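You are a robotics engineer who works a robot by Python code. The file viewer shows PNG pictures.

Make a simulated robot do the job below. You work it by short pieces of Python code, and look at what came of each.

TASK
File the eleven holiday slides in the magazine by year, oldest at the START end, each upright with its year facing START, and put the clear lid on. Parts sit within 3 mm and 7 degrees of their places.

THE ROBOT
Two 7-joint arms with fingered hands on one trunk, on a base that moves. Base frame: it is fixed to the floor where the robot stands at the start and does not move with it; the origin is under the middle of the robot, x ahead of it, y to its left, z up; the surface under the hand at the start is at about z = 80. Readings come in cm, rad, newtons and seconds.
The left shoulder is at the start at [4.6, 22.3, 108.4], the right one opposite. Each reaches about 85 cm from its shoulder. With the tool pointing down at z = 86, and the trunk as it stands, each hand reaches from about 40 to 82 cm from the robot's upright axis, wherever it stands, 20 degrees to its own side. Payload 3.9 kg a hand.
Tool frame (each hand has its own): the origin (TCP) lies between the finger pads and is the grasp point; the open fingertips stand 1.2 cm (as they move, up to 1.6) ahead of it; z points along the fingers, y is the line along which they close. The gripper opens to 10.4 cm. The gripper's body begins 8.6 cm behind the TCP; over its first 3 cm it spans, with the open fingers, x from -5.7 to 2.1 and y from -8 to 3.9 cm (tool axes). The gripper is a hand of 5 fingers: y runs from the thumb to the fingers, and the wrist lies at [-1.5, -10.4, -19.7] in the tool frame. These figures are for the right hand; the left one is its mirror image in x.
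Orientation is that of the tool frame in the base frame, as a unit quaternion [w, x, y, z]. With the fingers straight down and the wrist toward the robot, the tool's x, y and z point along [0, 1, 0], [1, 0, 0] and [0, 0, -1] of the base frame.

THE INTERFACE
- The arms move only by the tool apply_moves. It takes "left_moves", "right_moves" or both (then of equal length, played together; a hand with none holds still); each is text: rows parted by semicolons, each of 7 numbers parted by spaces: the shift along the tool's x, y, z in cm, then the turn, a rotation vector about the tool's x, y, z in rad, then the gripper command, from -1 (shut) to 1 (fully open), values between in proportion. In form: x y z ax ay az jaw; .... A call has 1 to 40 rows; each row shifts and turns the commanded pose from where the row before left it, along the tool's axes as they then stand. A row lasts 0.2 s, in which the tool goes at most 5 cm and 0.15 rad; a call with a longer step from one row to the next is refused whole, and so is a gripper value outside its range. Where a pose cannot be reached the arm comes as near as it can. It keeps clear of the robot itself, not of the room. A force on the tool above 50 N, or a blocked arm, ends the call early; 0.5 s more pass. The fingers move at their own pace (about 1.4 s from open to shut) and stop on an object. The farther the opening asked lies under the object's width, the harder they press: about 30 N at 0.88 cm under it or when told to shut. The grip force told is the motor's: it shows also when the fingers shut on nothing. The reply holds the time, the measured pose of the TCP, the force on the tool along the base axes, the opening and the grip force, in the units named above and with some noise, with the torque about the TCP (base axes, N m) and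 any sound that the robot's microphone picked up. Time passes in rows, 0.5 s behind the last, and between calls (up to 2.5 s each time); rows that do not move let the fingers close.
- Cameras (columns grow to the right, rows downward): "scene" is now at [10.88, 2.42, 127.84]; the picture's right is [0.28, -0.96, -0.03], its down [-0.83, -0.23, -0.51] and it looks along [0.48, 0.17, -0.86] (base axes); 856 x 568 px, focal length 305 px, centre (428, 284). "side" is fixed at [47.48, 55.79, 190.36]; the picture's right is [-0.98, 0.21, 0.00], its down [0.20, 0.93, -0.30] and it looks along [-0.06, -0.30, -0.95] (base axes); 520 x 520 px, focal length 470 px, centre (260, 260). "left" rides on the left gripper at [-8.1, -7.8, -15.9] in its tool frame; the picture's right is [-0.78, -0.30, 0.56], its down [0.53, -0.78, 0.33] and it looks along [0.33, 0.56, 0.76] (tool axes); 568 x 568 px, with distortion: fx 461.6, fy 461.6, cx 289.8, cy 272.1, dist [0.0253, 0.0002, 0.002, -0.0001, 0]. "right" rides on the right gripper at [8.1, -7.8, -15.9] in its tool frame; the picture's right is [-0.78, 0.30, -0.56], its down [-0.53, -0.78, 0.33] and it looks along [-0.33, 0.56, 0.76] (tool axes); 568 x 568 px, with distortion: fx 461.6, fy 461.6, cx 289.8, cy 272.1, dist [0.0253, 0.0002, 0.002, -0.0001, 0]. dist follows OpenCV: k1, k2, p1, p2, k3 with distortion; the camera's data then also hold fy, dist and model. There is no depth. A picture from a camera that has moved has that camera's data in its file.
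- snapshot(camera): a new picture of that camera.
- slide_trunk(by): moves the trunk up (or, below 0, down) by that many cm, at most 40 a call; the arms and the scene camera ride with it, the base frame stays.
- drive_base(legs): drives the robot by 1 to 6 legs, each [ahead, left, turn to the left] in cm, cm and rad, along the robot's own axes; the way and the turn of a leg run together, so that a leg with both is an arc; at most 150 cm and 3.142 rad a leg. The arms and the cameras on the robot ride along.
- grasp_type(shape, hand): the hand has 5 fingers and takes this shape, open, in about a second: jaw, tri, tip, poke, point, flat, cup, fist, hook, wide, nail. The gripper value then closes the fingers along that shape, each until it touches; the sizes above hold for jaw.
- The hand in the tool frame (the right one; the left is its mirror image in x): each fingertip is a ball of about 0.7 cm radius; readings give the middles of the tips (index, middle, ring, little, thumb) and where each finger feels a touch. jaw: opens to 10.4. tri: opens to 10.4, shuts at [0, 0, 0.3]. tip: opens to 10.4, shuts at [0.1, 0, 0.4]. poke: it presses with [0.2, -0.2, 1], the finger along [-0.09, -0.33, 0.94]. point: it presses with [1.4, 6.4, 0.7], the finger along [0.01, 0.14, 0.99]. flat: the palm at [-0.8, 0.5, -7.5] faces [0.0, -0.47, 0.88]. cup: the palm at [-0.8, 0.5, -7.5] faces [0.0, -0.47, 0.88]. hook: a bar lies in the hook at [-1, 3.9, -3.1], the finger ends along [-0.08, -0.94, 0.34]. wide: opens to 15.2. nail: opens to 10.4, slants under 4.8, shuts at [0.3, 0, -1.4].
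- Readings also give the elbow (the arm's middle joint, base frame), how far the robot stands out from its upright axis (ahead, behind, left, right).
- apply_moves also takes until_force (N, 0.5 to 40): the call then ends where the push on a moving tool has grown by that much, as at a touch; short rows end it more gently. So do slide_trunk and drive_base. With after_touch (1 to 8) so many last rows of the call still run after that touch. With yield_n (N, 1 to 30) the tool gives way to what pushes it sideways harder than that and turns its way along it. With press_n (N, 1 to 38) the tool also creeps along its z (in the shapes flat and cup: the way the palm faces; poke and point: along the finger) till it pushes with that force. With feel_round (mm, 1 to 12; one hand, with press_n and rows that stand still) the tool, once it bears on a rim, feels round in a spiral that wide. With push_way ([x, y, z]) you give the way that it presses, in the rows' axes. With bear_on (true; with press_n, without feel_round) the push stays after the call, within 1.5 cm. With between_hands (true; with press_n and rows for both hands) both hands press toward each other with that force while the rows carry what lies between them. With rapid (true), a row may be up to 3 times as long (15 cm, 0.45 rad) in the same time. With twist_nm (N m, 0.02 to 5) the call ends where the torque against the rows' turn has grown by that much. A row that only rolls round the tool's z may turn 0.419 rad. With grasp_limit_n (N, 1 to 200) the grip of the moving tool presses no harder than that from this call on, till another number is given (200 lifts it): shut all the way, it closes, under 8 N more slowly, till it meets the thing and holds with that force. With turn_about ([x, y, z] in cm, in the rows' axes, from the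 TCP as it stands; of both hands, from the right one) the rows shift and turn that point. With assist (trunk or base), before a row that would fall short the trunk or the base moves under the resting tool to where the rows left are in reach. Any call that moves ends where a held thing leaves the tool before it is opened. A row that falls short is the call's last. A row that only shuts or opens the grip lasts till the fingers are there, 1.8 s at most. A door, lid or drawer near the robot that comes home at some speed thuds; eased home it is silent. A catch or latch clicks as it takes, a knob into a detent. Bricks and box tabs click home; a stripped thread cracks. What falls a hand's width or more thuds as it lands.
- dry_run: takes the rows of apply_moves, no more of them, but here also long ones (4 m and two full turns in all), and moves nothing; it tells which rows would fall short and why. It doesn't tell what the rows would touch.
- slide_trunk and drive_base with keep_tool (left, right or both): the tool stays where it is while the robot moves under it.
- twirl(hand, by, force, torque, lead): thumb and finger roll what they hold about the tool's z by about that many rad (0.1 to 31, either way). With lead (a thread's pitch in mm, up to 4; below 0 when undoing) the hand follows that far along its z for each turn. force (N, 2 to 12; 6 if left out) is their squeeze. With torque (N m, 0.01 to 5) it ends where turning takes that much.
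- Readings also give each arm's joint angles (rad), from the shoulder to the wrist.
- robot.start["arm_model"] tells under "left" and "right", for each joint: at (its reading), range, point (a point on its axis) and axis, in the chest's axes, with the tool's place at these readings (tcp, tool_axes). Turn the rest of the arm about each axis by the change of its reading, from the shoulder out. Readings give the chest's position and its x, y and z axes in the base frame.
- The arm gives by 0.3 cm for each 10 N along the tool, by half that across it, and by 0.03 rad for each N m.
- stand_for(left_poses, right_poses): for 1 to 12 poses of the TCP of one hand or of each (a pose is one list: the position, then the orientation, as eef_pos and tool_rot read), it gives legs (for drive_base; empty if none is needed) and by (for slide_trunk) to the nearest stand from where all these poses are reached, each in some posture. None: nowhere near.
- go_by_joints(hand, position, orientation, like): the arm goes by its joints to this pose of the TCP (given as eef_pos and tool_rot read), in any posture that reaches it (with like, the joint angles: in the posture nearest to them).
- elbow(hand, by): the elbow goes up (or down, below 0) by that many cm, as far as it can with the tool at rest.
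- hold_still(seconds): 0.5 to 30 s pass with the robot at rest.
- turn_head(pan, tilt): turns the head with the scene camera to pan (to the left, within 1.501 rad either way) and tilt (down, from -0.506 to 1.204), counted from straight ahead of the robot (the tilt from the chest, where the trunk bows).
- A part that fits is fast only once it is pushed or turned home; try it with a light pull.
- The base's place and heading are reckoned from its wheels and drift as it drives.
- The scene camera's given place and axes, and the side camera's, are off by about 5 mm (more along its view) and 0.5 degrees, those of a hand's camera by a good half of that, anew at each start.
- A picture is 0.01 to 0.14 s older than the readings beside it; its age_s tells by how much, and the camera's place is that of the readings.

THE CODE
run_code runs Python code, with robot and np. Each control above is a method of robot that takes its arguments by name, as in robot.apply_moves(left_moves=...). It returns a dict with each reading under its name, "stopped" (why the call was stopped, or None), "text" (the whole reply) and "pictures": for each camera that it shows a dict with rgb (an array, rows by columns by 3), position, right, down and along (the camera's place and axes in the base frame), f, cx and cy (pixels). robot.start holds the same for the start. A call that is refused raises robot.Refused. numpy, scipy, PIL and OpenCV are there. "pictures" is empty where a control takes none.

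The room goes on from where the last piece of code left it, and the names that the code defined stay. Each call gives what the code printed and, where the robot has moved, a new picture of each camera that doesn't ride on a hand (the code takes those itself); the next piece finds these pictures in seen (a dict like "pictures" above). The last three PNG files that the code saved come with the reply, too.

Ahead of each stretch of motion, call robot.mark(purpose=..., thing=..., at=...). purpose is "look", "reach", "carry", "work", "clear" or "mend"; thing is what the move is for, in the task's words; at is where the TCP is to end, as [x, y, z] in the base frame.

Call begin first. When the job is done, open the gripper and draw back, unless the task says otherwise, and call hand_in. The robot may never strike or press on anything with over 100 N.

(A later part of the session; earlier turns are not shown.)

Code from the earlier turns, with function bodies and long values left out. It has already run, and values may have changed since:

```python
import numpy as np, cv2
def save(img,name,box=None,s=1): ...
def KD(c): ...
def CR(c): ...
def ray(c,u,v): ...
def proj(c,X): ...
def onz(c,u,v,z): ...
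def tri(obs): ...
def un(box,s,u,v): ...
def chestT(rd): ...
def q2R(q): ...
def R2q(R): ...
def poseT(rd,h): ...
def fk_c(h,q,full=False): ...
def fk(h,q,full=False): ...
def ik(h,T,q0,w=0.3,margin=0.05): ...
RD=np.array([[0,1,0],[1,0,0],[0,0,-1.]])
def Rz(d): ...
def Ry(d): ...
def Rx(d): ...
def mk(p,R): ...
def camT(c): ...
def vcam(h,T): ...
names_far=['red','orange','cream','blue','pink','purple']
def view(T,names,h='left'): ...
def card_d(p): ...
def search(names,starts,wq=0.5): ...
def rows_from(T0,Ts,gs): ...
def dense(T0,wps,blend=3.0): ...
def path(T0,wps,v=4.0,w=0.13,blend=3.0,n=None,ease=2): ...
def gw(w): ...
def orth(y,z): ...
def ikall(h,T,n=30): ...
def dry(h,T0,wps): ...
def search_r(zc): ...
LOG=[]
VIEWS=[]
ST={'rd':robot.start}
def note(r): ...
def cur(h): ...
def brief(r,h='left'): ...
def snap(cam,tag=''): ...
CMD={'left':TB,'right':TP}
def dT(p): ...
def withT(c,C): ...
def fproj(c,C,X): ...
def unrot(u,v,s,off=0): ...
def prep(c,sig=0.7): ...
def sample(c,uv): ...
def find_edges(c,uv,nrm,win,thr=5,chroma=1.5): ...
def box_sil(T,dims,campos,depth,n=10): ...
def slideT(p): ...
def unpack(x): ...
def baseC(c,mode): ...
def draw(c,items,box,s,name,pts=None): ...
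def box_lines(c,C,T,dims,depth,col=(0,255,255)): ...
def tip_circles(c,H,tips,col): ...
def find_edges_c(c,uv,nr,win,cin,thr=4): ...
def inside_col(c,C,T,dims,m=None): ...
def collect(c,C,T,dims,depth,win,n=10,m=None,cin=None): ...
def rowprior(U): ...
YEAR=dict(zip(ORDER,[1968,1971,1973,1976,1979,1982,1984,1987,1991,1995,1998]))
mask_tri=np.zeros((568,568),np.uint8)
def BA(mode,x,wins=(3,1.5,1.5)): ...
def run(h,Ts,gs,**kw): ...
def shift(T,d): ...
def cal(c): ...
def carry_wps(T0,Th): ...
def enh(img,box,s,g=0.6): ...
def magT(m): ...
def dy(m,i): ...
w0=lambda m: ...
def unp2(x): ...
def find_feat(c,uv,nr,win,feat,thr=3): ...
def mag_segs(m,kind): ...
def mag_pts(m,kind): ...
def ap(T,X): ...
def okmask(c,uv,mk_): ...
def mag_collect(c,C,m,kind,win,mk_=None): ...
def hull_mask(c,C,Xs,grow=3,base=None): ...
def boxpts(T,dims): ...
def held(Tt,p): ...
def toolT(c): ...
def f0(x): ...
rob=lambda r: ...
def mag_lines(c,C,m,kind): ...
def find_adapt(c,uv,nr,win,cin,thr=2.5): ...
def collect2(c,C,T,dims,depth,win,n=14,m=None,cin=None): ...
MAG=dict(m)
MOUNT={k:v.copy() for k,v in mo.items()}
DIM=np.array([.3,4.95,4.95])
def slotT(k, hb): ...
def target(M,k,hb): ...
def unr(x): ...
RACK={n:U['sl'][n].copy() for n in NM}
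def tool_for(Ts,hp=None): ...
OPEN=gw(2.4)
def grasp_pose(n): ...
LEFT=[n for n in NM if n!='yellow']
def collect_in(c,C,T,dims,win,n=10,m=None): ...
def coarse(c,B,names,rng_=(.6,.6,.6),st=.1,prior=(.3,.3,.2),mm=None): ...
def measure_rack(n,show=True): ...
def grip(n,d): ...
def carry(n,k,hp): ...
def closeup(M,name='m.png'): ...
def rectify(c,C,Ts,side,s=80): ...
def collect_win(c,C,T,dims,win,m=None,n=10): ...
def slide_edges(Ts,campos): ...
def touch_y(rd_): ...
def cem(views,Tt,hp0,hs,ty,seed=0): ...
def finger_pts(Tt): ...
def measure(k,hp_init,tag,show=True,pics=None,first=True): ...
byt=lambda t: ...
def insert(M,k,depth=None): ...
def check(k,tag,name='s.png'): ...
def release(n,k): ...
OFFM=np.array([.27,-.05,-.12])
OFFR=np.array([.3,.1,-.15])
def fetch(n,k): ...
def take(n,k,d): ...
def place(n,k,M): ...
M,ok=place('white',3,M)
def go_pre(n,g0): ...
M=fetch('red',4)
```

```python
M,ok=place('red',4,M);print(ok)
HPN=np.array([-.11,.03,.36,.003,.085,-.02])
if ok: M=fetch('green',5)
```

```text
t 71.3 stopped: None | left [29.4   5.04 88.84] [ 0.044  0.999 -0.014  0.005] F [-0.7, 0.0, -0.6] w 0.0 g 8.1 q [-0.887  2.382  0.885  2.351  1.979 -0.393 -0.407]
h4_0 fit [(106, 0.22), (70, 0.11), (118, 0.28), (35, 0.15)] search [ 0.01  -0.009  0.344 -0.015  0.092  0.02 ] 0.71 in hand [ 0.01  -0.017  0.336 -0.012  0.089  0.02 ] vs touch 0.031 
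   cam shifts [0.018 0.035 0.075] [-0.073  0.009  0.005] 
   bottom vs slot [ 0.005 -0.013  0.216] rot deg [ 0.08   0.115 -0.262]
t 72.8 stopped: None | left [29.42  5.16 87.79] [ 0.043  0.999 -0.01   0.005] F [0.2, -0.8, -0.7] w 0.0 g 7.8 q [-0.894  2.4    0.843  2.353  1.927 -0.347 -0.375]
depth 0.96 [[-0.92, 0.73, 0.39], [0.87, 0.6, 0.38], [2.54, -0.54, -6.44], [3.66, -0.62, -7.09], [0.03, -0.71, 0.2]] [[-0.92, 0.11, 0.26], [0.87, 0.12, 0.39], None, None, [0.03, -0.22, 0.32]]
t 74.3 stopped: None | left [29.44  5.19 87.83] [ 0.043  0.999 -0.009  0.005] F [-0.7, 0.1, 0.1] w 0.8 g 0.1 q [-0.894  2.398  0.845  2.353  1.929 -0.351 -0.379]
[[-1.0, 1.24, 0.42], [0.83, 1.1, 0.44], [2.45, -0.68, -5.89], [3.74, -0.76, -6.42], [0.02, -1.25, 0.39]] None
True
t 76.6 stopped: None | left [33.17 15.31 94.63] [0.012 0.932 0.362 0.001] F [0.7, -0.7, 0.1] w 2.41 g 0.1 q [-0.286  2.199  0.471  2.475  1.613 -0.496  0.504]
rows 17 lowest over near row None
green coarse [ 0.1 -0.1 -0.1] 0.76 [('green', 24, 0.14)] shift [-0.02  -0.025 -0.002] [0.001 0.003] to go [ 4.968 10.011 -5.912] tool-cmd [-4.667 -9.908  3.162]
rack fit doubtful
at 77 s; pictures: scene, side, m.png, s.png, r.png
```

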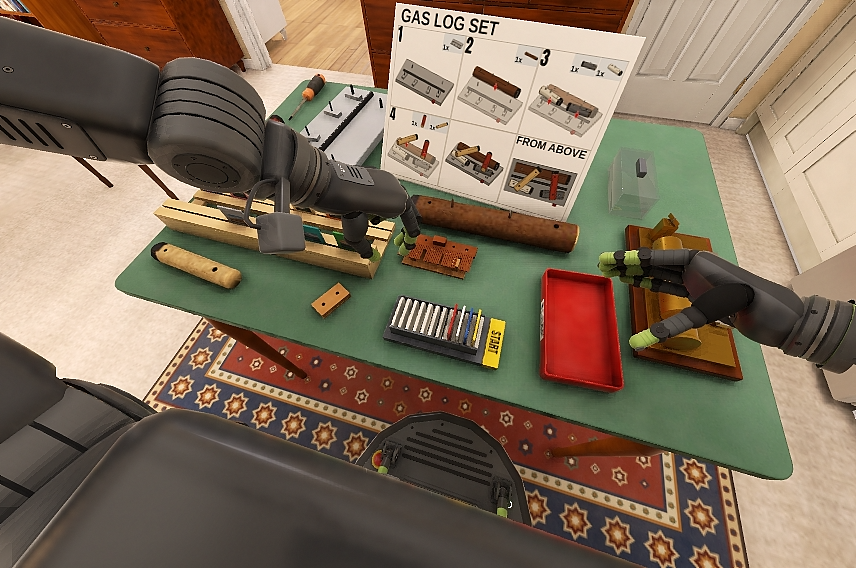

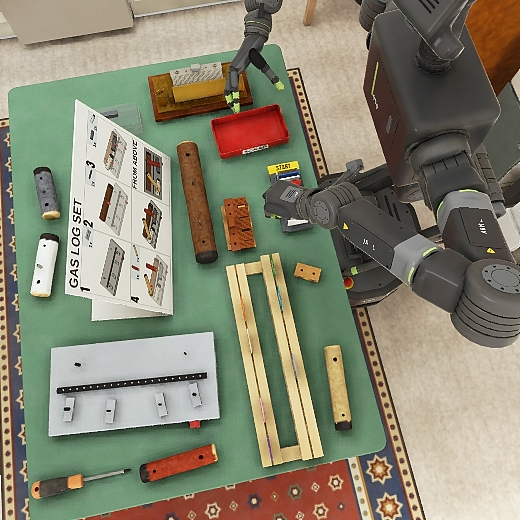

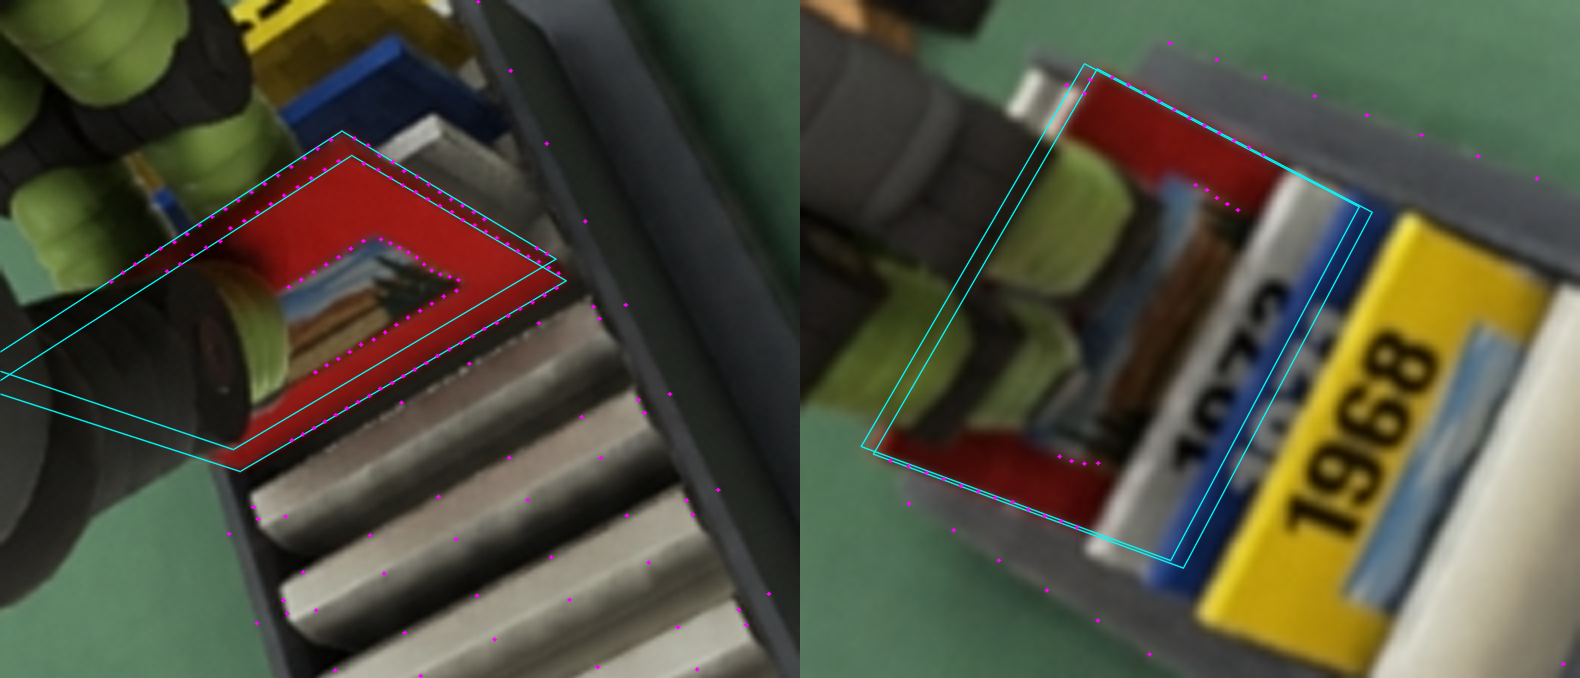

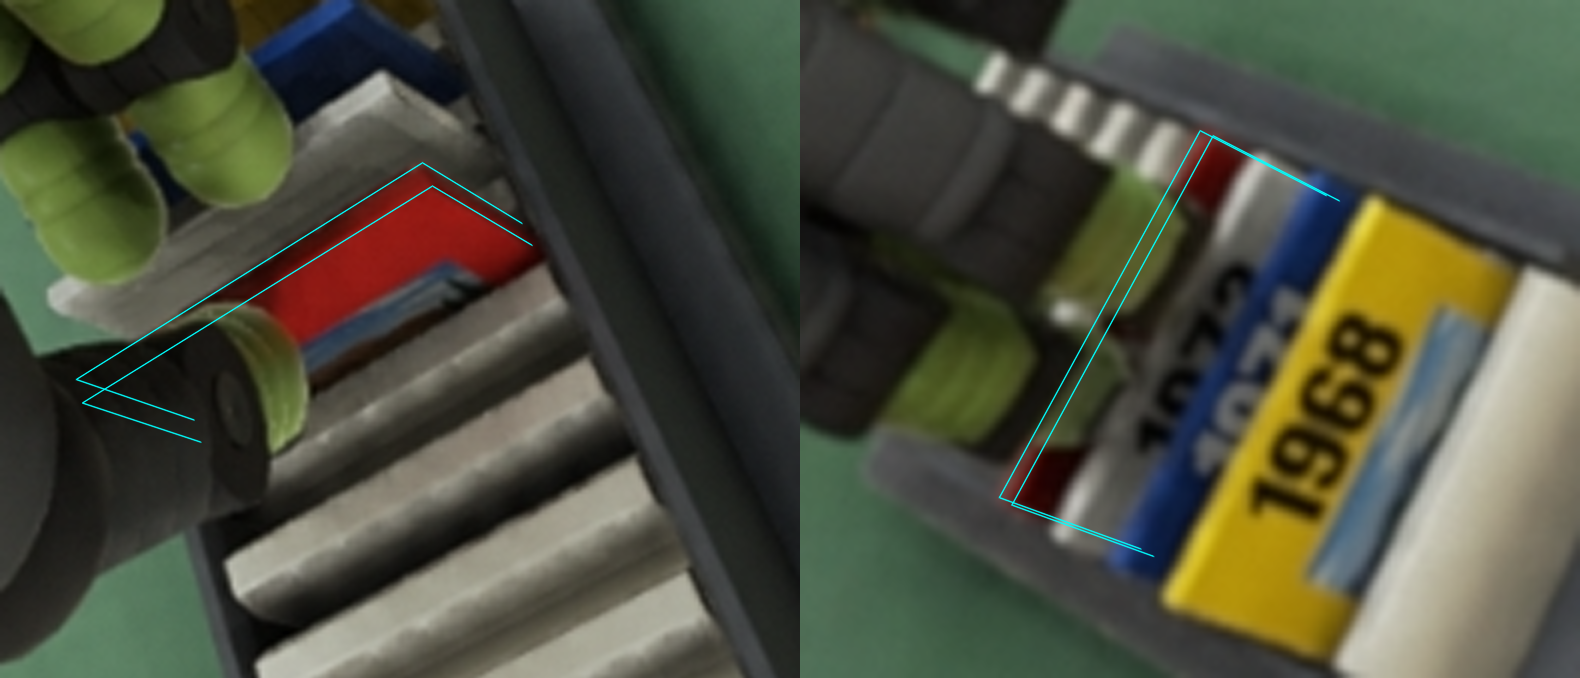

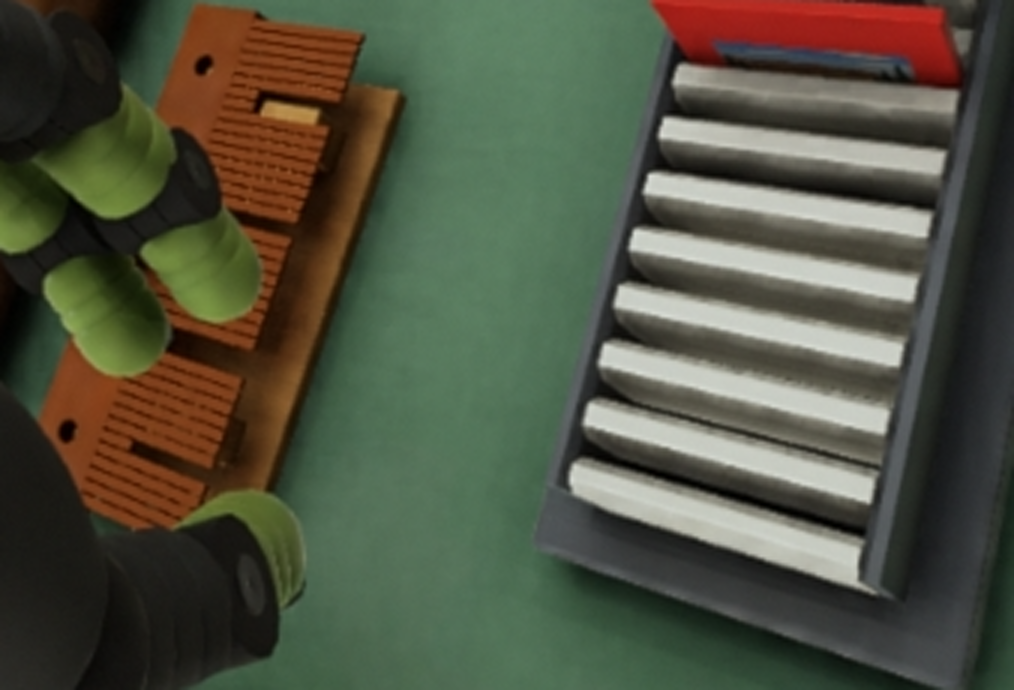

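```python
print(LOG[-1]['text'])
```

```text
clock: 76.6
left_eef_pos: [33.17, 15.31, 94.63]
left_tool_rot: [0.012, 0.932, 0.362, 0.001]
left_wrist_force: [0.7, -0.7, 0.1]
left_torque: [0.03, -0.04, 0.02]
left_gripper_width: 2.41
left_grasp_force: 0.1
left_shape: tri
left_fingertips: [[-0.86, 1.86, 0.39], [0.88, 1.88, 0.37], [2.55, -0.66, -5.63], [3.61, -0.86, -6.14], [-0.01, -2.01, 0.31]]
left_joint angles: [-0.286, 2.199, 0.471, 2.475, 1.613, -0.496, 0.504]
left_elbow: [14.09, 48.17, 126.17]
left hand out of reach, approached as far as the arm can: row 9 (row 9: joint 4 at its end (1 is at the shoulder); short by 0.8 cm and 0.07 rad)
right_eef_pos: [33.51, -14.23, 95.29]
right_tool_rot: [-0.455, 0.555, 0.631, 0.294]
right_wrist_force: [-0.7, -0.3, -1.0]
right_torque: [0.0, -0.03, 0.02]
right_gripper_width: 10.35
right_grasp_force: 0.0
right_shape: jaw
right_fingertips: [[0.63, 5.85, 0.34], [-1.04, 5.86, 0.45], [-2.8, 5.89, -0.02], [-4.28, 5.7, -1.95], [0.06, -5.88, 0.2]]
right_joint angles: [1.709, 1.532, -1.808, 2.351, -0.937, 0.396, -2.595]
right_elbow: [7.72, -55.1, 108.11]
left joints allow a turn about the tool's z of: [0.0, 0.0]
trunk travel left (down, up): [-20.6, 18.5]
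robot x, y, heading: [0.2, 0.04, -0.006]
stands out: [41.8, 41.9, 55.8, 61.8]
chest position: [-0.51, -0.1, 109.11]
chest axes: [[0.9937, 0.0, -0.112], [0.0, 1.0, 0.0004], [0.112, -0.0004, 0.9937]]
head pan, tilt: [0.29, 0.923]
at 77 s; pictures: none, as the robot has not moved
```

```python
print(robot.dry_run(left_moves='0 0 0 0 0 0 %f'%OPEN)['text'])
print(ap(cur('left'),np.array(ST['rd']['left_fingertips'])))
def reach_ok(h,pp):
    t=robot.dry_run(**{h+'_moves':rows_from(CMD[h],pp,[0]*len(pp))})['text']
    if not t.startswith('every row'): print(t.split('\n')[0])
    return t.startswith('every row')
def run(h,Ts,gs,**kw):
    if not hasattr(gs,'__len__'): gs=[gs]*len(Ts)
    r=note(robot.apply_moves(**{h+'_moves':rows_from(CMD[h],Ts,gs)},**kw))
    if 'out of reach' in r['text'] and not r['stopped']: r['stopped']='fell short'
    if r['stopped']: print('STOPPED',r['text']);CMD[h]=cur(h)
    else: CMD[h]=Ts[-1]
    return r
def go_pre(n,g0):
    Tg=grasp_pose(n);Tp=shift(Tg,np.array([0,0,2.6])-OFFR);T0=CMD['left'];p=T0[:3,3];e=Tp[:3,3]
    up=shift(T0,[0,0,93.0-p[2]]);top=shift(Tp,[-.3,-.8,max(93.6-e[2],2.0)])
    for xm in (36,37.5,39):
        mid=mk([max(xm,(p[0]+e[0])/2-1),(p[1]+e[1])/2+1,95.0],Rz(-48)@RD)
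        pp=path(T0,[up,mid,top,Tp],blend=[2.2,8,2.5],v=4.2,w=.135,ease=3)
        if reach_ok('left',pp): break
    else: return {'stopped':'no way'}
    gs=np.interp(np.arange(len(pp)),[1,6],[g0,OPEN])
    low=min([T[2,3] for T in pp if 34<T[0,3]<42.5 and T[1,3]>18]+[99]) if n in names_far else None
    robot.mark(purpose='reach',thing='slide %d (%s)'%(YEAR[n],n),at=[round(float(v),2) for v in Tg[:3,3]])
    r=run('left',pp,gs);brief(r);print('rows',len(pp),'lowest over near row',low);return r
def carry(n,k,hp):
    T0=CMD['left'];Th=shift(tool_for(magT(MAG)@slotT(k,0.9),hp),np.array([0,.12,0])-OFFM);p=T0[:3,3];e=Th[:3,3]
    up=shift(T0,[0,0,95.4-p[2]]);top=shift(Th,[0,1.6,3.8])
    for xm in (36,37.5,39):
        mid=mk([max(xm,(p[0]+e[0])/2),(p[1]+e[1])/2+1,96.3],Rz(-55)@RD)
        pp=path(T0,[up,mid,top,Th],blend=[1.8,8,2.2],v=3.6,w=.13,ease=3)
        pp=pp[:-1]+path(pp[-2],[Th],n=2,ease=0)+[Th]
        if reach_ok('left',pp): break
    else: return False
    LEFT.remove(n)
    low=[boxpts(held(T,hp),DIM) for T in pp];low=[b[:,2].min() for b in low if b[:,0].min()<39.3 and b[:,0].max()>37.3 and b[:,1].max()>22]
    robot.mark(purpose='carry',thing='slide %d (%s)'%(YEAR[n],n),at=[round(float(v),2) for v in (e[0],e[1],e[2]-1.9)])
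    r=run('left',pp,-1);brief(r);print('rows',len(pp),'low over near row',np.round(low,1),r['left_fingertips'],r.get('left_touch'))
    return r.get('left_touch') is not None and not r['stopped']
CMD['left']=cur('left')
Tp=shift(grasp_pose('green'),np.array([0,0,2.6])-OFFR)
pp=path(CMD['left'],[mk([37.8,22.5,94.2],Rz(-14)@Tp[:3,:3]),Tp],blend=4,ease=2)
print(reach_ok('left',pp),len(pp),ik('left',shift(Tp,[0,0,-2.6]),np.array(ST['rd']['left_joint angles'])),ik('left',shift(Tp,[0,0,4.2]),np.array(ST['rd']['left_joint angles'])))
print(reach_ok('left',pp+[shift(Tp,[0,0,-2.6]),shift(Tp,[0,0,4.2])]))
```

```text
every row is in reach
left fingertips at the last pose, as now bent (base frame): [[33.9, 13.4, 94.2], [35.2, 14.6, 94.2], [34.6, 17.7, 100.1], [35.3, 18.5, 100.7], [31.9, 16.9, 94.2]]
[[ 33.795  13.349  94.289]
 [ 35.092  14.509  94.298]
 [ 34.547  17.64  100.226]
 [ 35.188  18.514 100.724]
 [ 31.809  16.779  94.274]]
left hand would fall short: row 3, 7 (row 3: joint 4 at its end (1 is at the shoulder); short by 0.8 cm and 0.07 rad; the last pose is in reach with the trunk moved by 5.0 cm; with assist the robot looks for a place from which the rows are in reach)
False 9 (array([-0.323,  2.441,  0.109,  2.463,  0.647, -0.645,  1.991]), np.float64(1.499582570509847)) (array([-0.034,  2.516,  0.079,  2.463,  1.083, -0.521,  1.677]), np.float64(0.8835327905942667))
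left hand would fall short: row 3, 4, 5, 6, 7, 8, 9, 10, 11 (row 3: joint 4 at its end (1 is at the shoulder); short by 0.8 cm and 0.07 rad; the last pose is in reach with the trunk moved by 5.0 cm; with assist the robot looks for a place from which the rows are in reach)
False
at 77 s; pictures: scene, side
```

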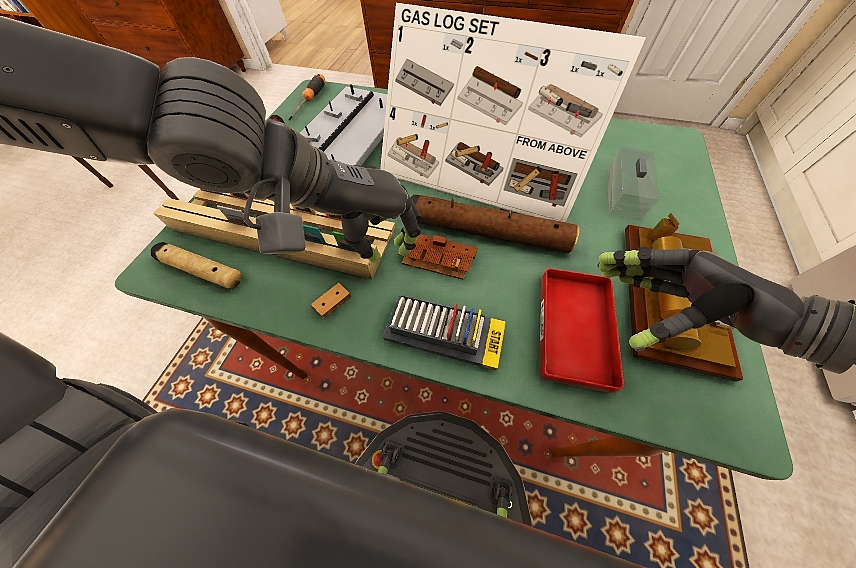

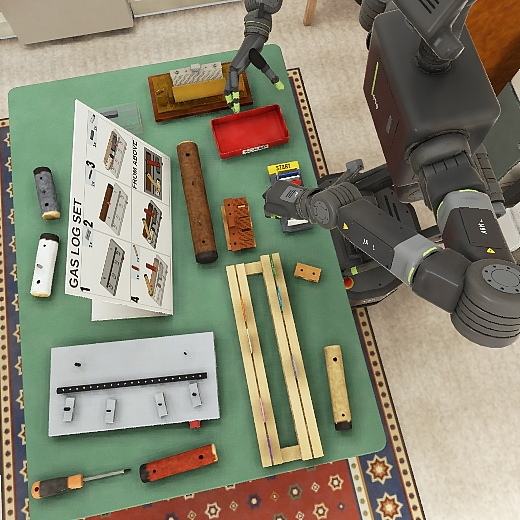

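```python
CMD['left']=shift(cur('left'),[.1,.08,-.06])
GT={}
def hp_grasp(n):
    h=HPN.copy()
    if n in GT: h[4]=GT[n];h[0]=-.16+h[4]*.66
    return h
def grasp_pose(n): return tool_for(slideT(np.r_[RACK[n][:3],0,-.012]),hp_grasp(n))
for tl in (.04,.02,0.0,-.02):
    GT['green']=tl
    Tp=shift(grasp_pose('green'),np.array([0,0,2.6])-OFFR)
    pp=path(CMD['left'],[mk([38.6,21.5,94.6],Rz(-27)@Tp[:3,:3]),Tp],blend=4,ease=2)
    Tg=shift(Tp,[-.15,0,-2.6]);Th=shift(tool_for(magT(MAG)@slotT(5,0.9)),np.array([0,.12,0])-OFFM)
    p2=path(Tg,[shift(Tg,[0,0,6.7]),mk([37.5,17,96.3],Rz(-55)@RD),shift(Th,[0,1.6,3.8]),Th],blend=[1.8,8,2.2],v=3.6,ease=3)
    print(tl,len(pp),reach_ok('left',pp+[shift(Tp,[0,0,-1.3]),Tg]+p2),ik('left',Tg,np.array(ST['rd']['left_joint angles']),margin=0))
```

```text
left hand would fall short: row 9 (row 9: joint 4 at its end (1 is at the shoulder); short by 0.5 cm and 0.035 rad; another posture of the arm reaches the last pose; with assist the robot looks for a place from which the rows are in reach)
0.04 9 False (array([-0.527,  2.002,  0.502,  2.501,  0.887, -1.019,  1.514]), np.float64(0.00013799960218976144))
left hand would fall short: row 11 (row 11: joint 4 at its end (1 is at the shoulder); short by 0.7 cm and 0.0 rad; another posture of the arm reaches the last pose; with assist the robot looks for a place from which the rows are in reach)
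0.02 9 False (array([-0.516,  2.02 ,  0.493,  2.488,  0.923, -1.005,  1.502]), np.float64(0.00013331324071903805))
0.0 9 True (array([-0.504,  2.038,  0.485,  2.474,  0.959, -0.99 ,  1.49 ]), np.float64(0.00012880299290527126))
-0.02 9 True (array([-0.493,  2.057,  0.476,  2.46 ,  0.996, -0.975,  1.477]), np.float64(0.00012442804917191697))
at 77 s; pictures: scene, side
```

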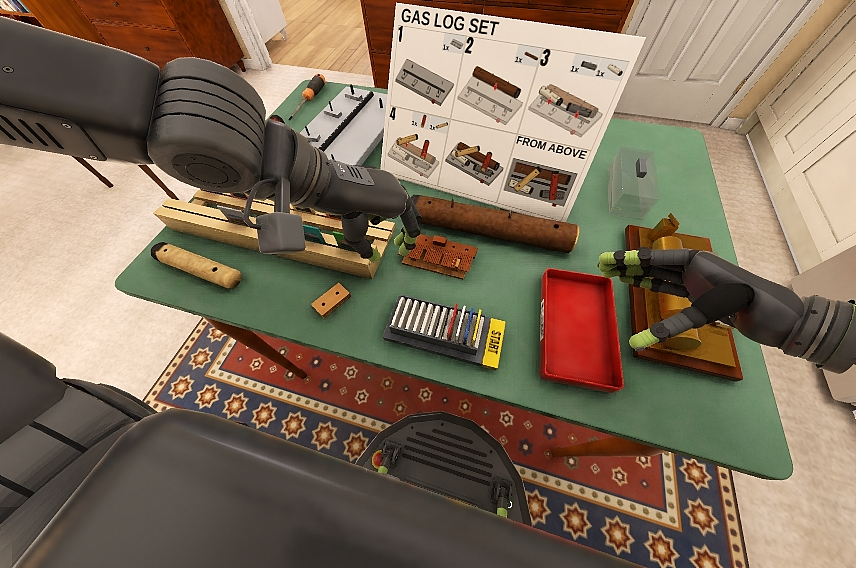

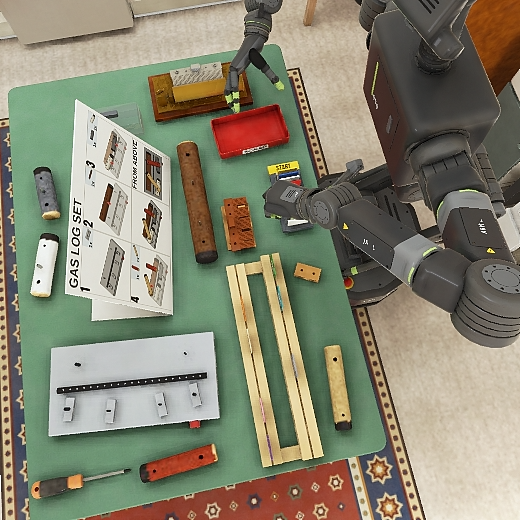

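```python
GT['green']=-.01
Tp=shift(grasp_pose('green'),np.array([0,0,2.6])-OFFR)
pp=path(CMD['left'],[mk([38.6,21.5,94.6],Rz(-27)@Tp[:3,:3]),Tp],blend=4,ease=2)
assert reach_ok('left',pp)
robot.mark(purpose='reach',thing='slide 1979 (green)',at=[round(float(v),2) for v in grasp_pose('green')[:3,3]])
r=run('left',pp,OPEN);brief(r)
H_=HPN.copy();HPN=hp_grasp('green');d,good=measure_rack('green');HPN=H_
print(good,reach_ok('left',[shift(CMD['left'],d)]))
if good and reach_ok('left',[shift(CMD['left'],d+[-.04,.06,0])]): M=take('green',5,d)
```

```text
t 79.6 stopped: None | left [38.03 25.3  91.26] [-0.001  0.705  0.709 -0.002] F [0.3, 0.6, 0.4] w 2.41 g 0.1 q [-0.314  2.15   0.354  2.464  1.077 -0.89   1.489]
green coarse [ 0.1 -0.   0. ] 0.8 [('green', 28, 0.41)] shift [0.076 0.029 0.009] [-0.004 -0.003] to go [ 0.256  0.18  -2.716] tool-cmd [ 0.04  -0.083 -0.034]
True True
t 82.1 stopped: None | left [38.18 25.65 88.46] [-0.002  0.704  0.71  -0.004] F [0.8, -0.6, -0.6] w 0.08 g 7.9 q [-0.421  2.138  0.351  2.454  0.949 -0.881  1.552]
[[-0.75, 0.66, 0.36], [0.86, 0.61, 0.46], [2.47, -0.7, -5.75], [3.61, -0.86, -6.25], [0.0, -0.78, 0.29]] [[-0.82, 0.18, 0.4], [0.89, 0.05, 0.33], None, None, [-0.03, -0.2, 0.37]]
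t 87.1 stopped: None | left [29.    6.44 89.47] [0.04  0.999 0.011 0.001] F [-0.9, -0.5, 0.2] w 0.0 g 7.5 q [-0.805  2.354  0.812  2.381  2.026 -0.377 -0.414]
rows 20 low over near row [84.9 86.6 89.2 90.8 91.  91.2 91.3 91.4] [[-0.91, 0.59, 0.38], [0.86, 0.61, 0.46], [2.52, -0.38, -6.64], [3.65, -0.61, -6.99], [0.03, -0.79, 0.26]] [[-0.88, 0.08, 0.39], [0.86, 0.1, 0.29], None, None, [-0.02, -0.21, 0.32]]
h5 fit [(107, 0.23), (69, 0.14), (122, 0.16), (57, 0.22)] search [ 0.056 -0.114  0.26  -0.004  0.053 -0.026] 0.73 in hand [ 0.048 -0.127  0.292  0.001  0.054 -0.024] vs touch 0.076 
   cam shifts [0.129 0.015 0.062] [-0.053 -0.03   0.014] 
   bottom vs slot [-0.399 -0.005  0.71 ] rot deg [-1.565 -0.035 -0.185]
good True
at 87 s; pictures: scene, side, r.png, m.png
```

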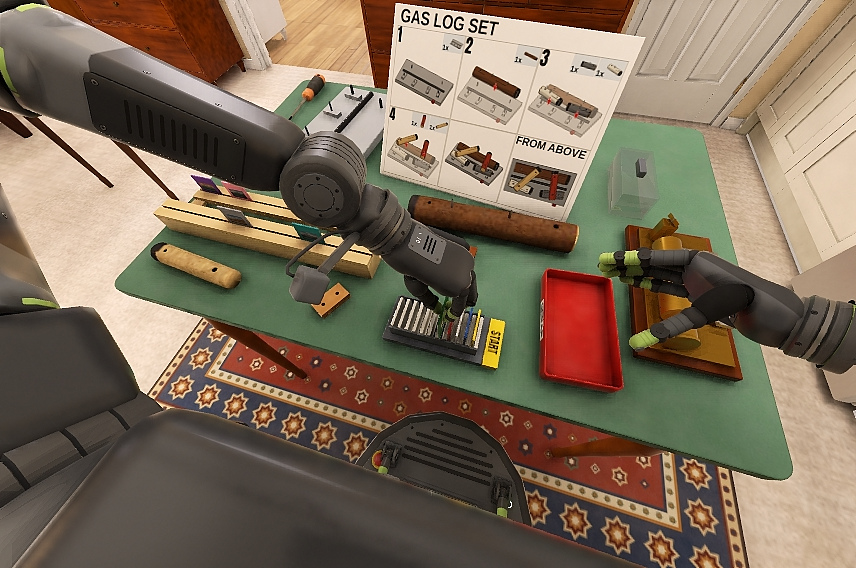

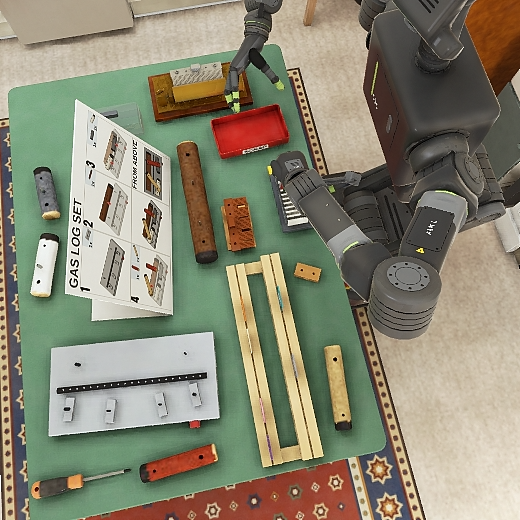

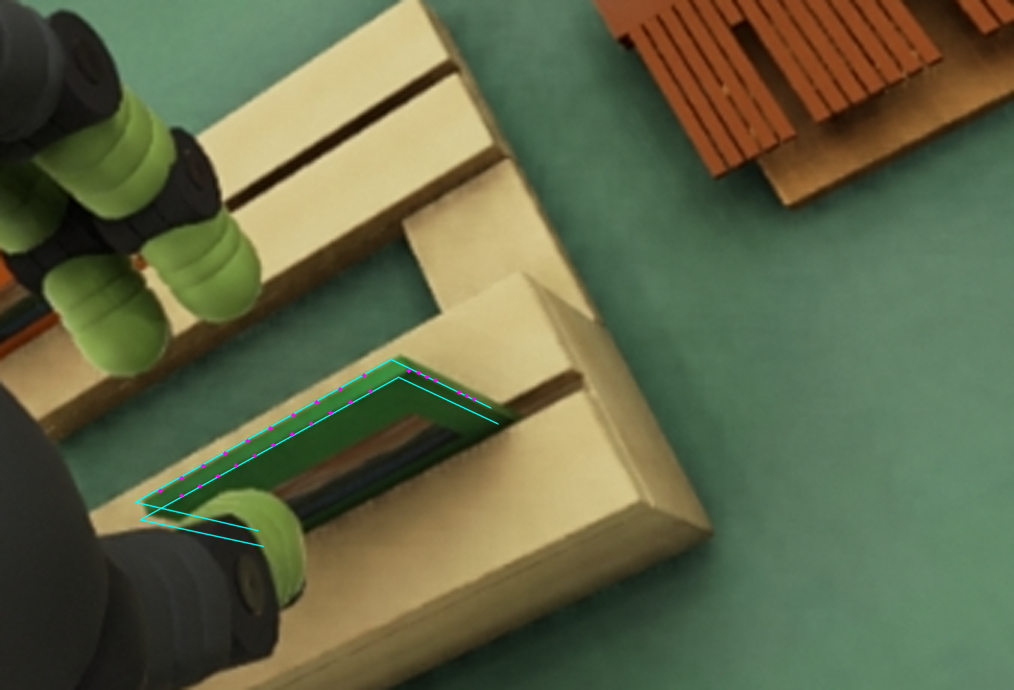

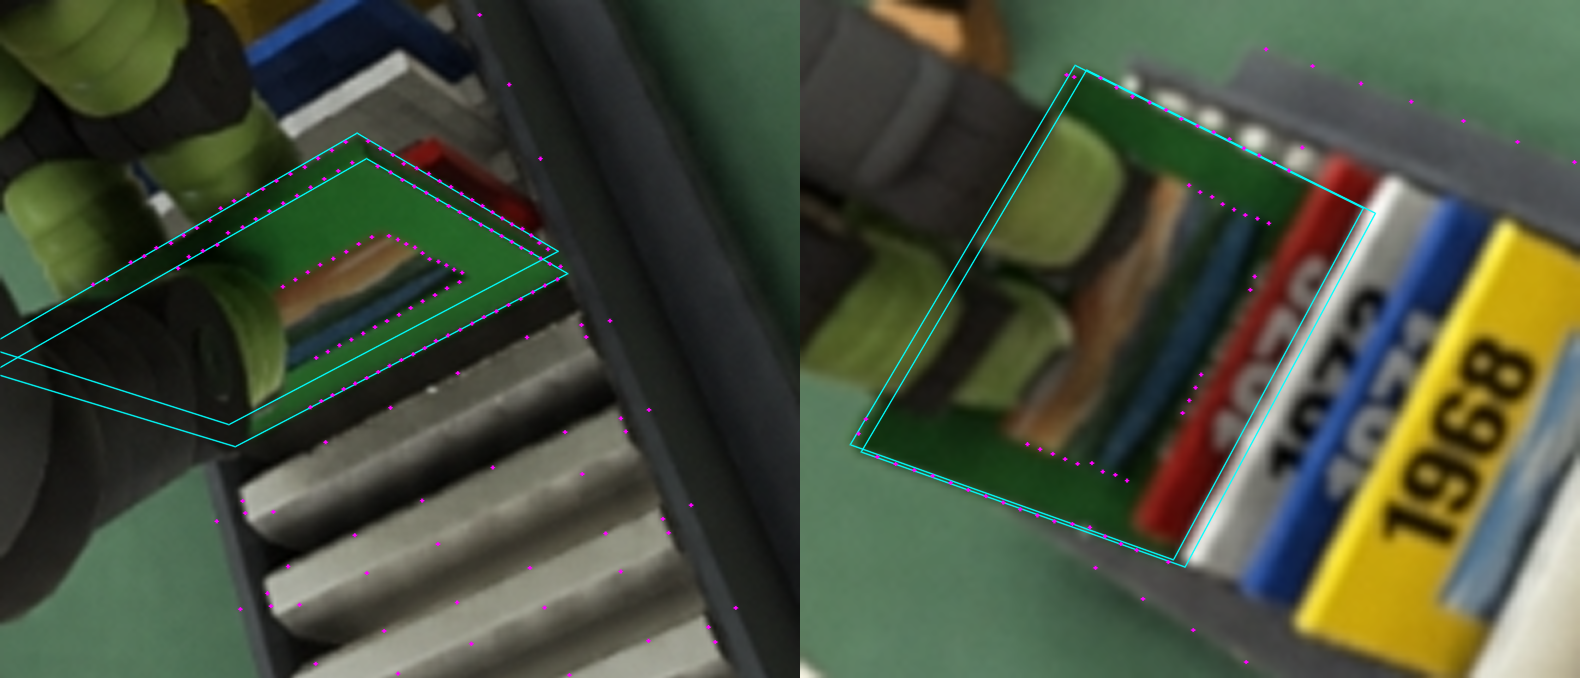

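```python
M,ok=place('green',5,M);print(ok)
OFFM=np.array([.05,.0,-.18]);OFFR=np.array([.12,.15,-.15]);HPN=np.array([-.09,.03,.36,.003,.08,-.02])
if ok: M=fetch('pink',6)
```

```text
t 88.1 stopped: None | left [29.48  6.22 89.05] [0.026 1.    0.011 0.   ] F [-0.1, 0.7, 0.6] w 0.0 g 7.6 q [-0.798  2.396  0.799  2.365  2.011 -0.372 -0.384]
h5_0 fit [(108, 0.18), (70, 0.1), (121, 0.18), (38, 0.21)] search [ 0.031 -0.136  0.341  0.003  0.054 -0.021] 0.76 in hand [ 0.022 -0.144  0.352  0.003  0.052 -0.022] vs touch 0.055 
   cam shifts [-0.049 -0.045  0.116] [-0.08   0.014  0.067] 
   bottom vs slot [-0.01  0.01  0.38] rot deg [-0.009 -0.211  0.083]
t 89.7 stopped: None | left [29.58  6.34 87.7 ] [ 0.026  1.     0.011 -0.002] F [-0.6, 1.4, 0.5] w 0.0 g 7.8 q [-0.829  2.41   0.778  2.354  1.981 -0.342 -0.382]
depth 0.95 [[-0.76, 0.62, 0.33], [0.86, 0.61, 0.46], [2.52, -0.38, -6.64], [3.65, -0.61, -6.99], [0.03, -0.79, 0.26]] [[-0.8, 0.11, 0.4], [0.9, 0.08, 0.25], None, None, [0.0, -0.25, 0.25]]
t 91.1 stopped: None | left [29.61  6.35 87.72] [ 0.027  1.     0.012 -0.004] F [-0.5, 0.8, -0.5] w 0.77 g 0.1 q [-0.829  2.412  0.778  2.354  1.981 -0.342 -0.382]
[[-0.79, 1.06, 0.4], [0.89, 1.13, 0.36], [2.55, -0.66, -6.0], [3.72, -0.83, -6.51], [-0.02, -1.2, 0.33]] None
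True
t 95.9 stopped: None | left [47.03 55.91 88.35] [0.03  0.704 0.709 0.029] F [0.3, 0.1, -0.3] w 2.26 g 0.1 q [-0.305  1.532  0.408  1.58   1.536 -0.833  0.002]
rows 18 lowest over near row 94.33943736114861
pink coarse [ 0.1 -0.3  0. ] 0.7 [('pink', 21, 0.19)] shift [ 0.076 -0.266 -0.004] [-0.004  0.027] to go [-0.109  0.054 -2.934] tool-cmd [0.224 0.123 0.184]
rack fit doubtful
at 96 s; pictures: scene, side, m.png, s.png, r.png
```

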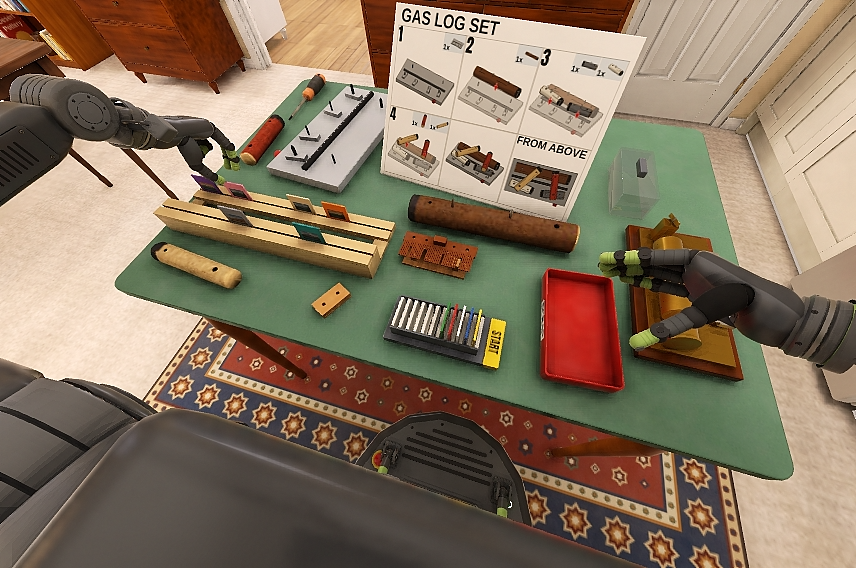

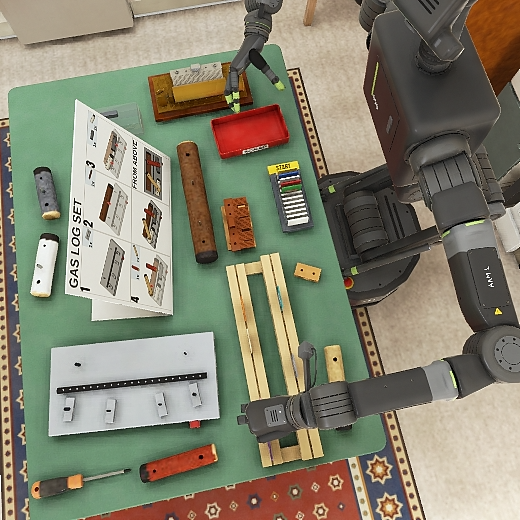

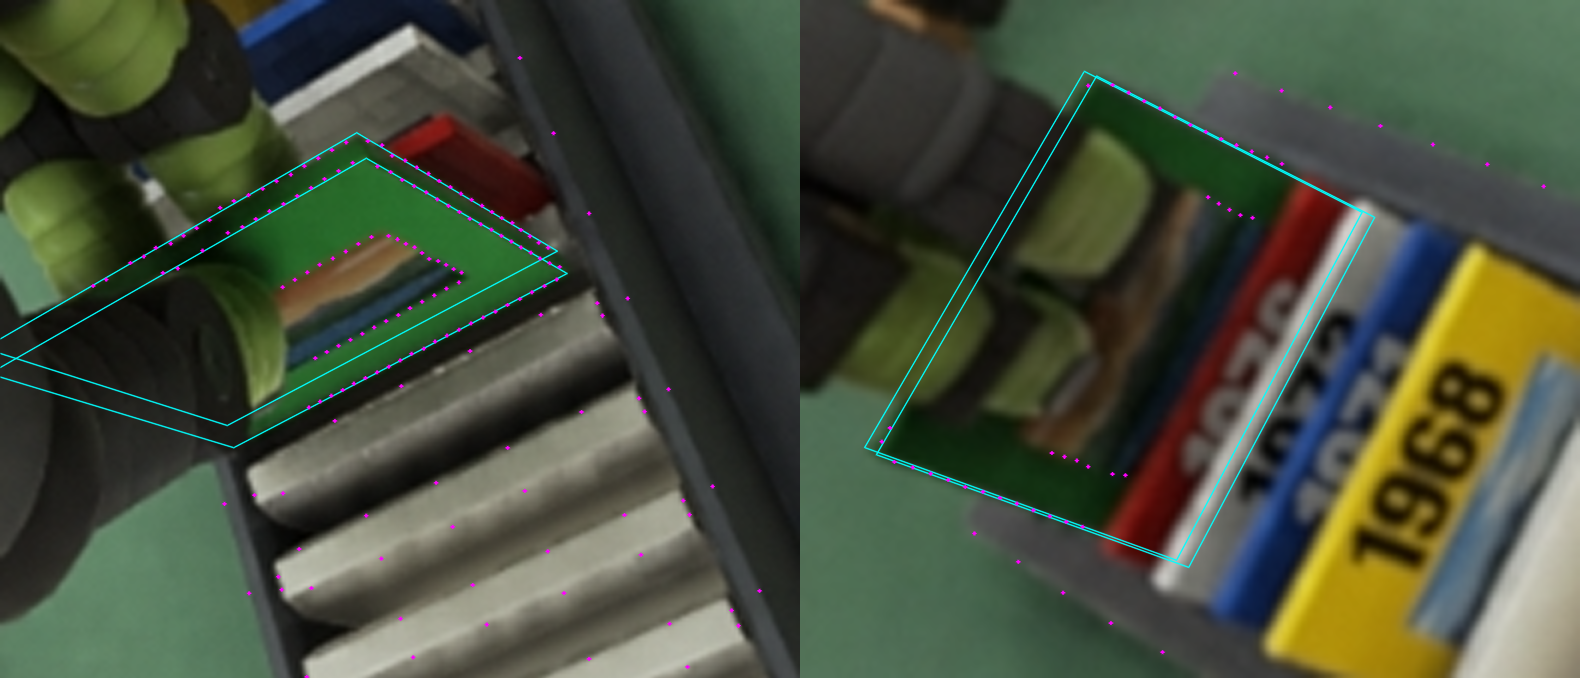

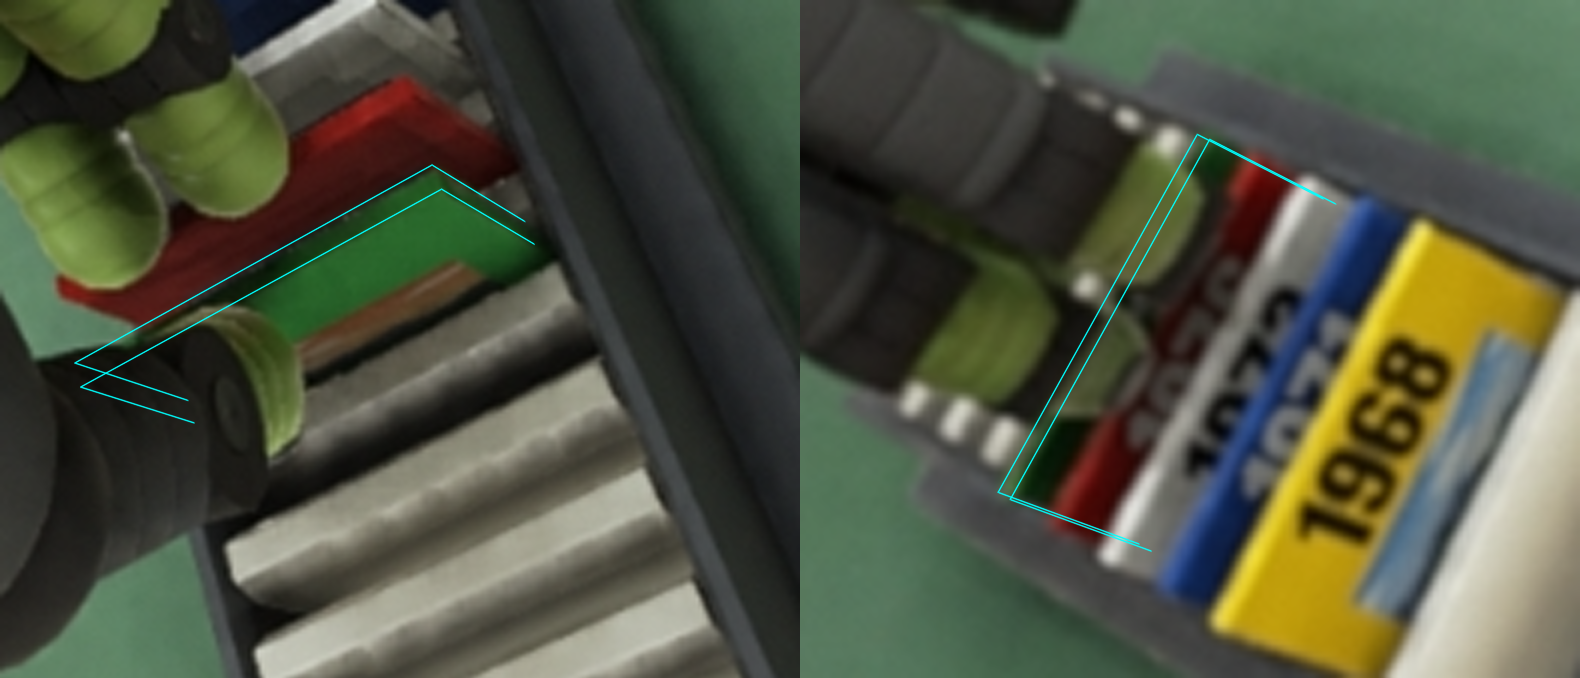

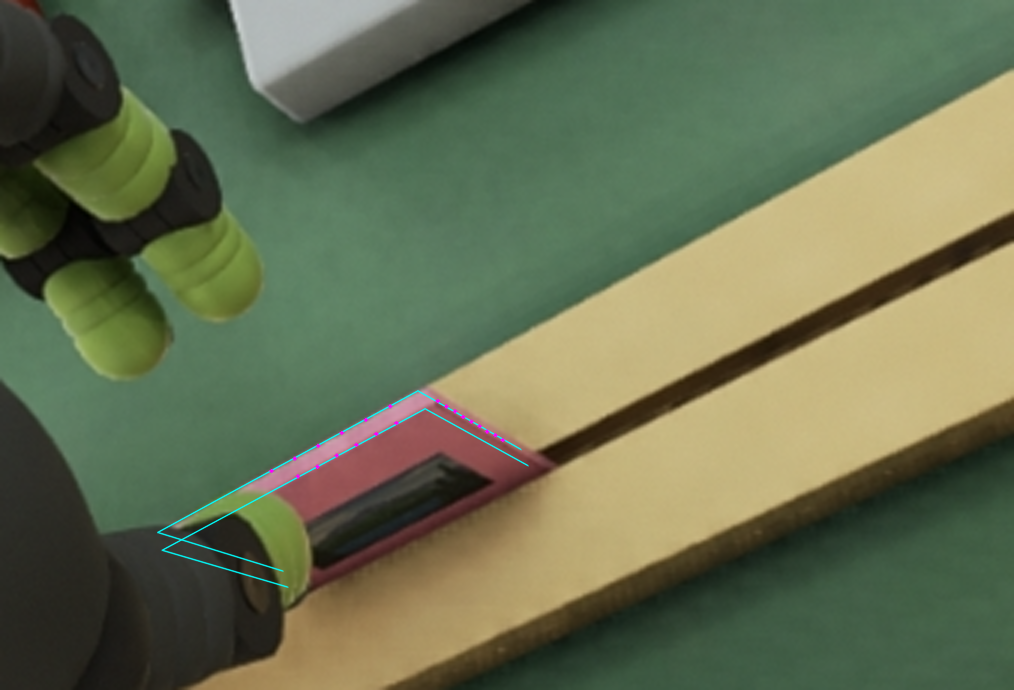

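```python
from scipy.ndimage import maximum_filter1d
def measure_rack(n,show=True):
    c=snap('left','pre_'+n);B=camT(c)@dT(MOUNT['left']);T=slideT(RACK[n]);lp,tg=slide_edges(T,B[:3,3]);k=lp[:,2]>-3.6;lp,tg=lp[k],tg[k]
    uv=fproj(c,B,ap(T,lp));d=fproj(c,B,ap(T,lp+.01*tg))-uv;d/=np.linalg.norm(d,axis=1)[:,None];nr=np.c_[-d[:,1],d[:,0]]
    ok=okmask(c,uv,cv2.dilate(mask_tri,np.ones((5,5),np.uint8)));lp,uv,nr=lp[ok],uv[ok],nr[ok]
    s=np.arange(-18,18.01,.25);pr=np.sqrt(sample(c,uv[:,None]+s[None,:,None]*nr[:,None])+8)
    G=np.zeros(pr.shape[:2]);G[:,3:-3]=np.linalg.norm(pr[:,6:]-pr[:,:-6],axis=-1);G=np.tanh(G/.7)*(G/(maximum_filter1d(G,9,axis=1)+1e-6))**3
    g=np.array(np.meshgrid(np.arange(-.6,.61,.025),np.arange(-.6,.61,.025),np.arange(-.2,.21,.05),indexing='ij')).reshape(3,-1).T
    X=(ap(T,lp)[None]-g[:,None]).reshape(-1,3);o=((fproj(c,B,X).reshape(len(g),-1,2)-uv)*nr).sum(-1)
    sc=G[np.arange(len(lp))[None],np.clip(np.round((o+18)*4).astype(int),0,G.shape[1]-1)].sum(1)-.75*((g/[.25,.25,.06])**2).sum(1)
    j=np.argmax(sc);x=g[j];far=np.linalg.norm(g[:,:2]-x[:2],axis=1)>.2
    C=shift(B,x);Tt=shift(toolT(c),x);d=grasp_pose(n)[:3,3]-Tt[:3,3]
    print(n,'shift',x,'score',round(sc[j]/len(lp),2),'next',round(sc[far].max()/len(lp),2),'to go',d,'tool-cmd',Tt[:3,3]-CMD['left'][:3,3],'age',c['age_s'])
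    if show: draw(c,box_lines(c,C,T,DIM,3.9),(250,310,470,460),4,'r.png',fproj(c,C,ap(T,lp[np.abs(lp[:,1])<1.8])))
    return d,bool(sc[j]/len(lp)>.55 and np.abs(d[:2]).max()<.6 and abs(d[2]+2.6)<.45)
print(toolT(VIEWS[-1])[:3,3]);d,good=measure_rack('pink');print(good,toolT(VIEWS[-1])[:3,3])
```

```text
[47.168 56.151 88.328]
pink shift [ 0.075 -0.15   0.05 ] score 0.7 next 0.6 to go [-0.101 -0.093 -2.989] tool-cmd [0.221 0.243 0.239] age 0.105
True [47.168 56.151 88.328]
at 96 s; pictures: r.png
```

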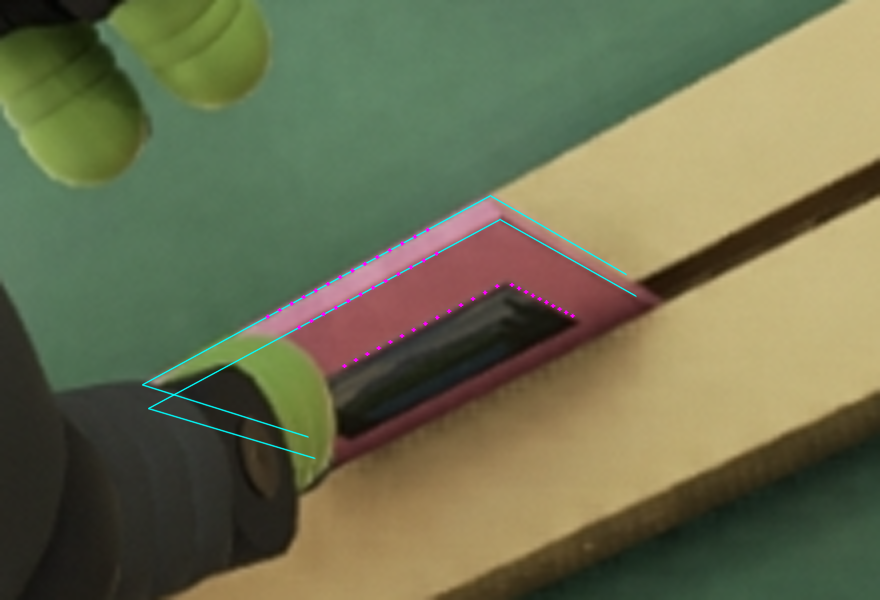

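```python
import re,ast
def cmd_minus_meas(h='left'):
    t=robot.dry_run(**{h+'_moves':'0 0 0 0 0 0 0'})['text'];a=np.array(ast.literal_eval(re.search(r'(\[\[.*\]\])',t).group(1)))
    F=np.array(ST['rd'][h+'_fingertips']);return (a-ap(cur(h),F)).mean(0),(a-ap(CMD[h],F)).mean(0)
print(cmd_minus_meas())
```

```text
(array([-0.075, -0.095, -0.11 ]), array([-0.073,  0.053,  0.103]))
at 96 s; pictures: scene, side
```

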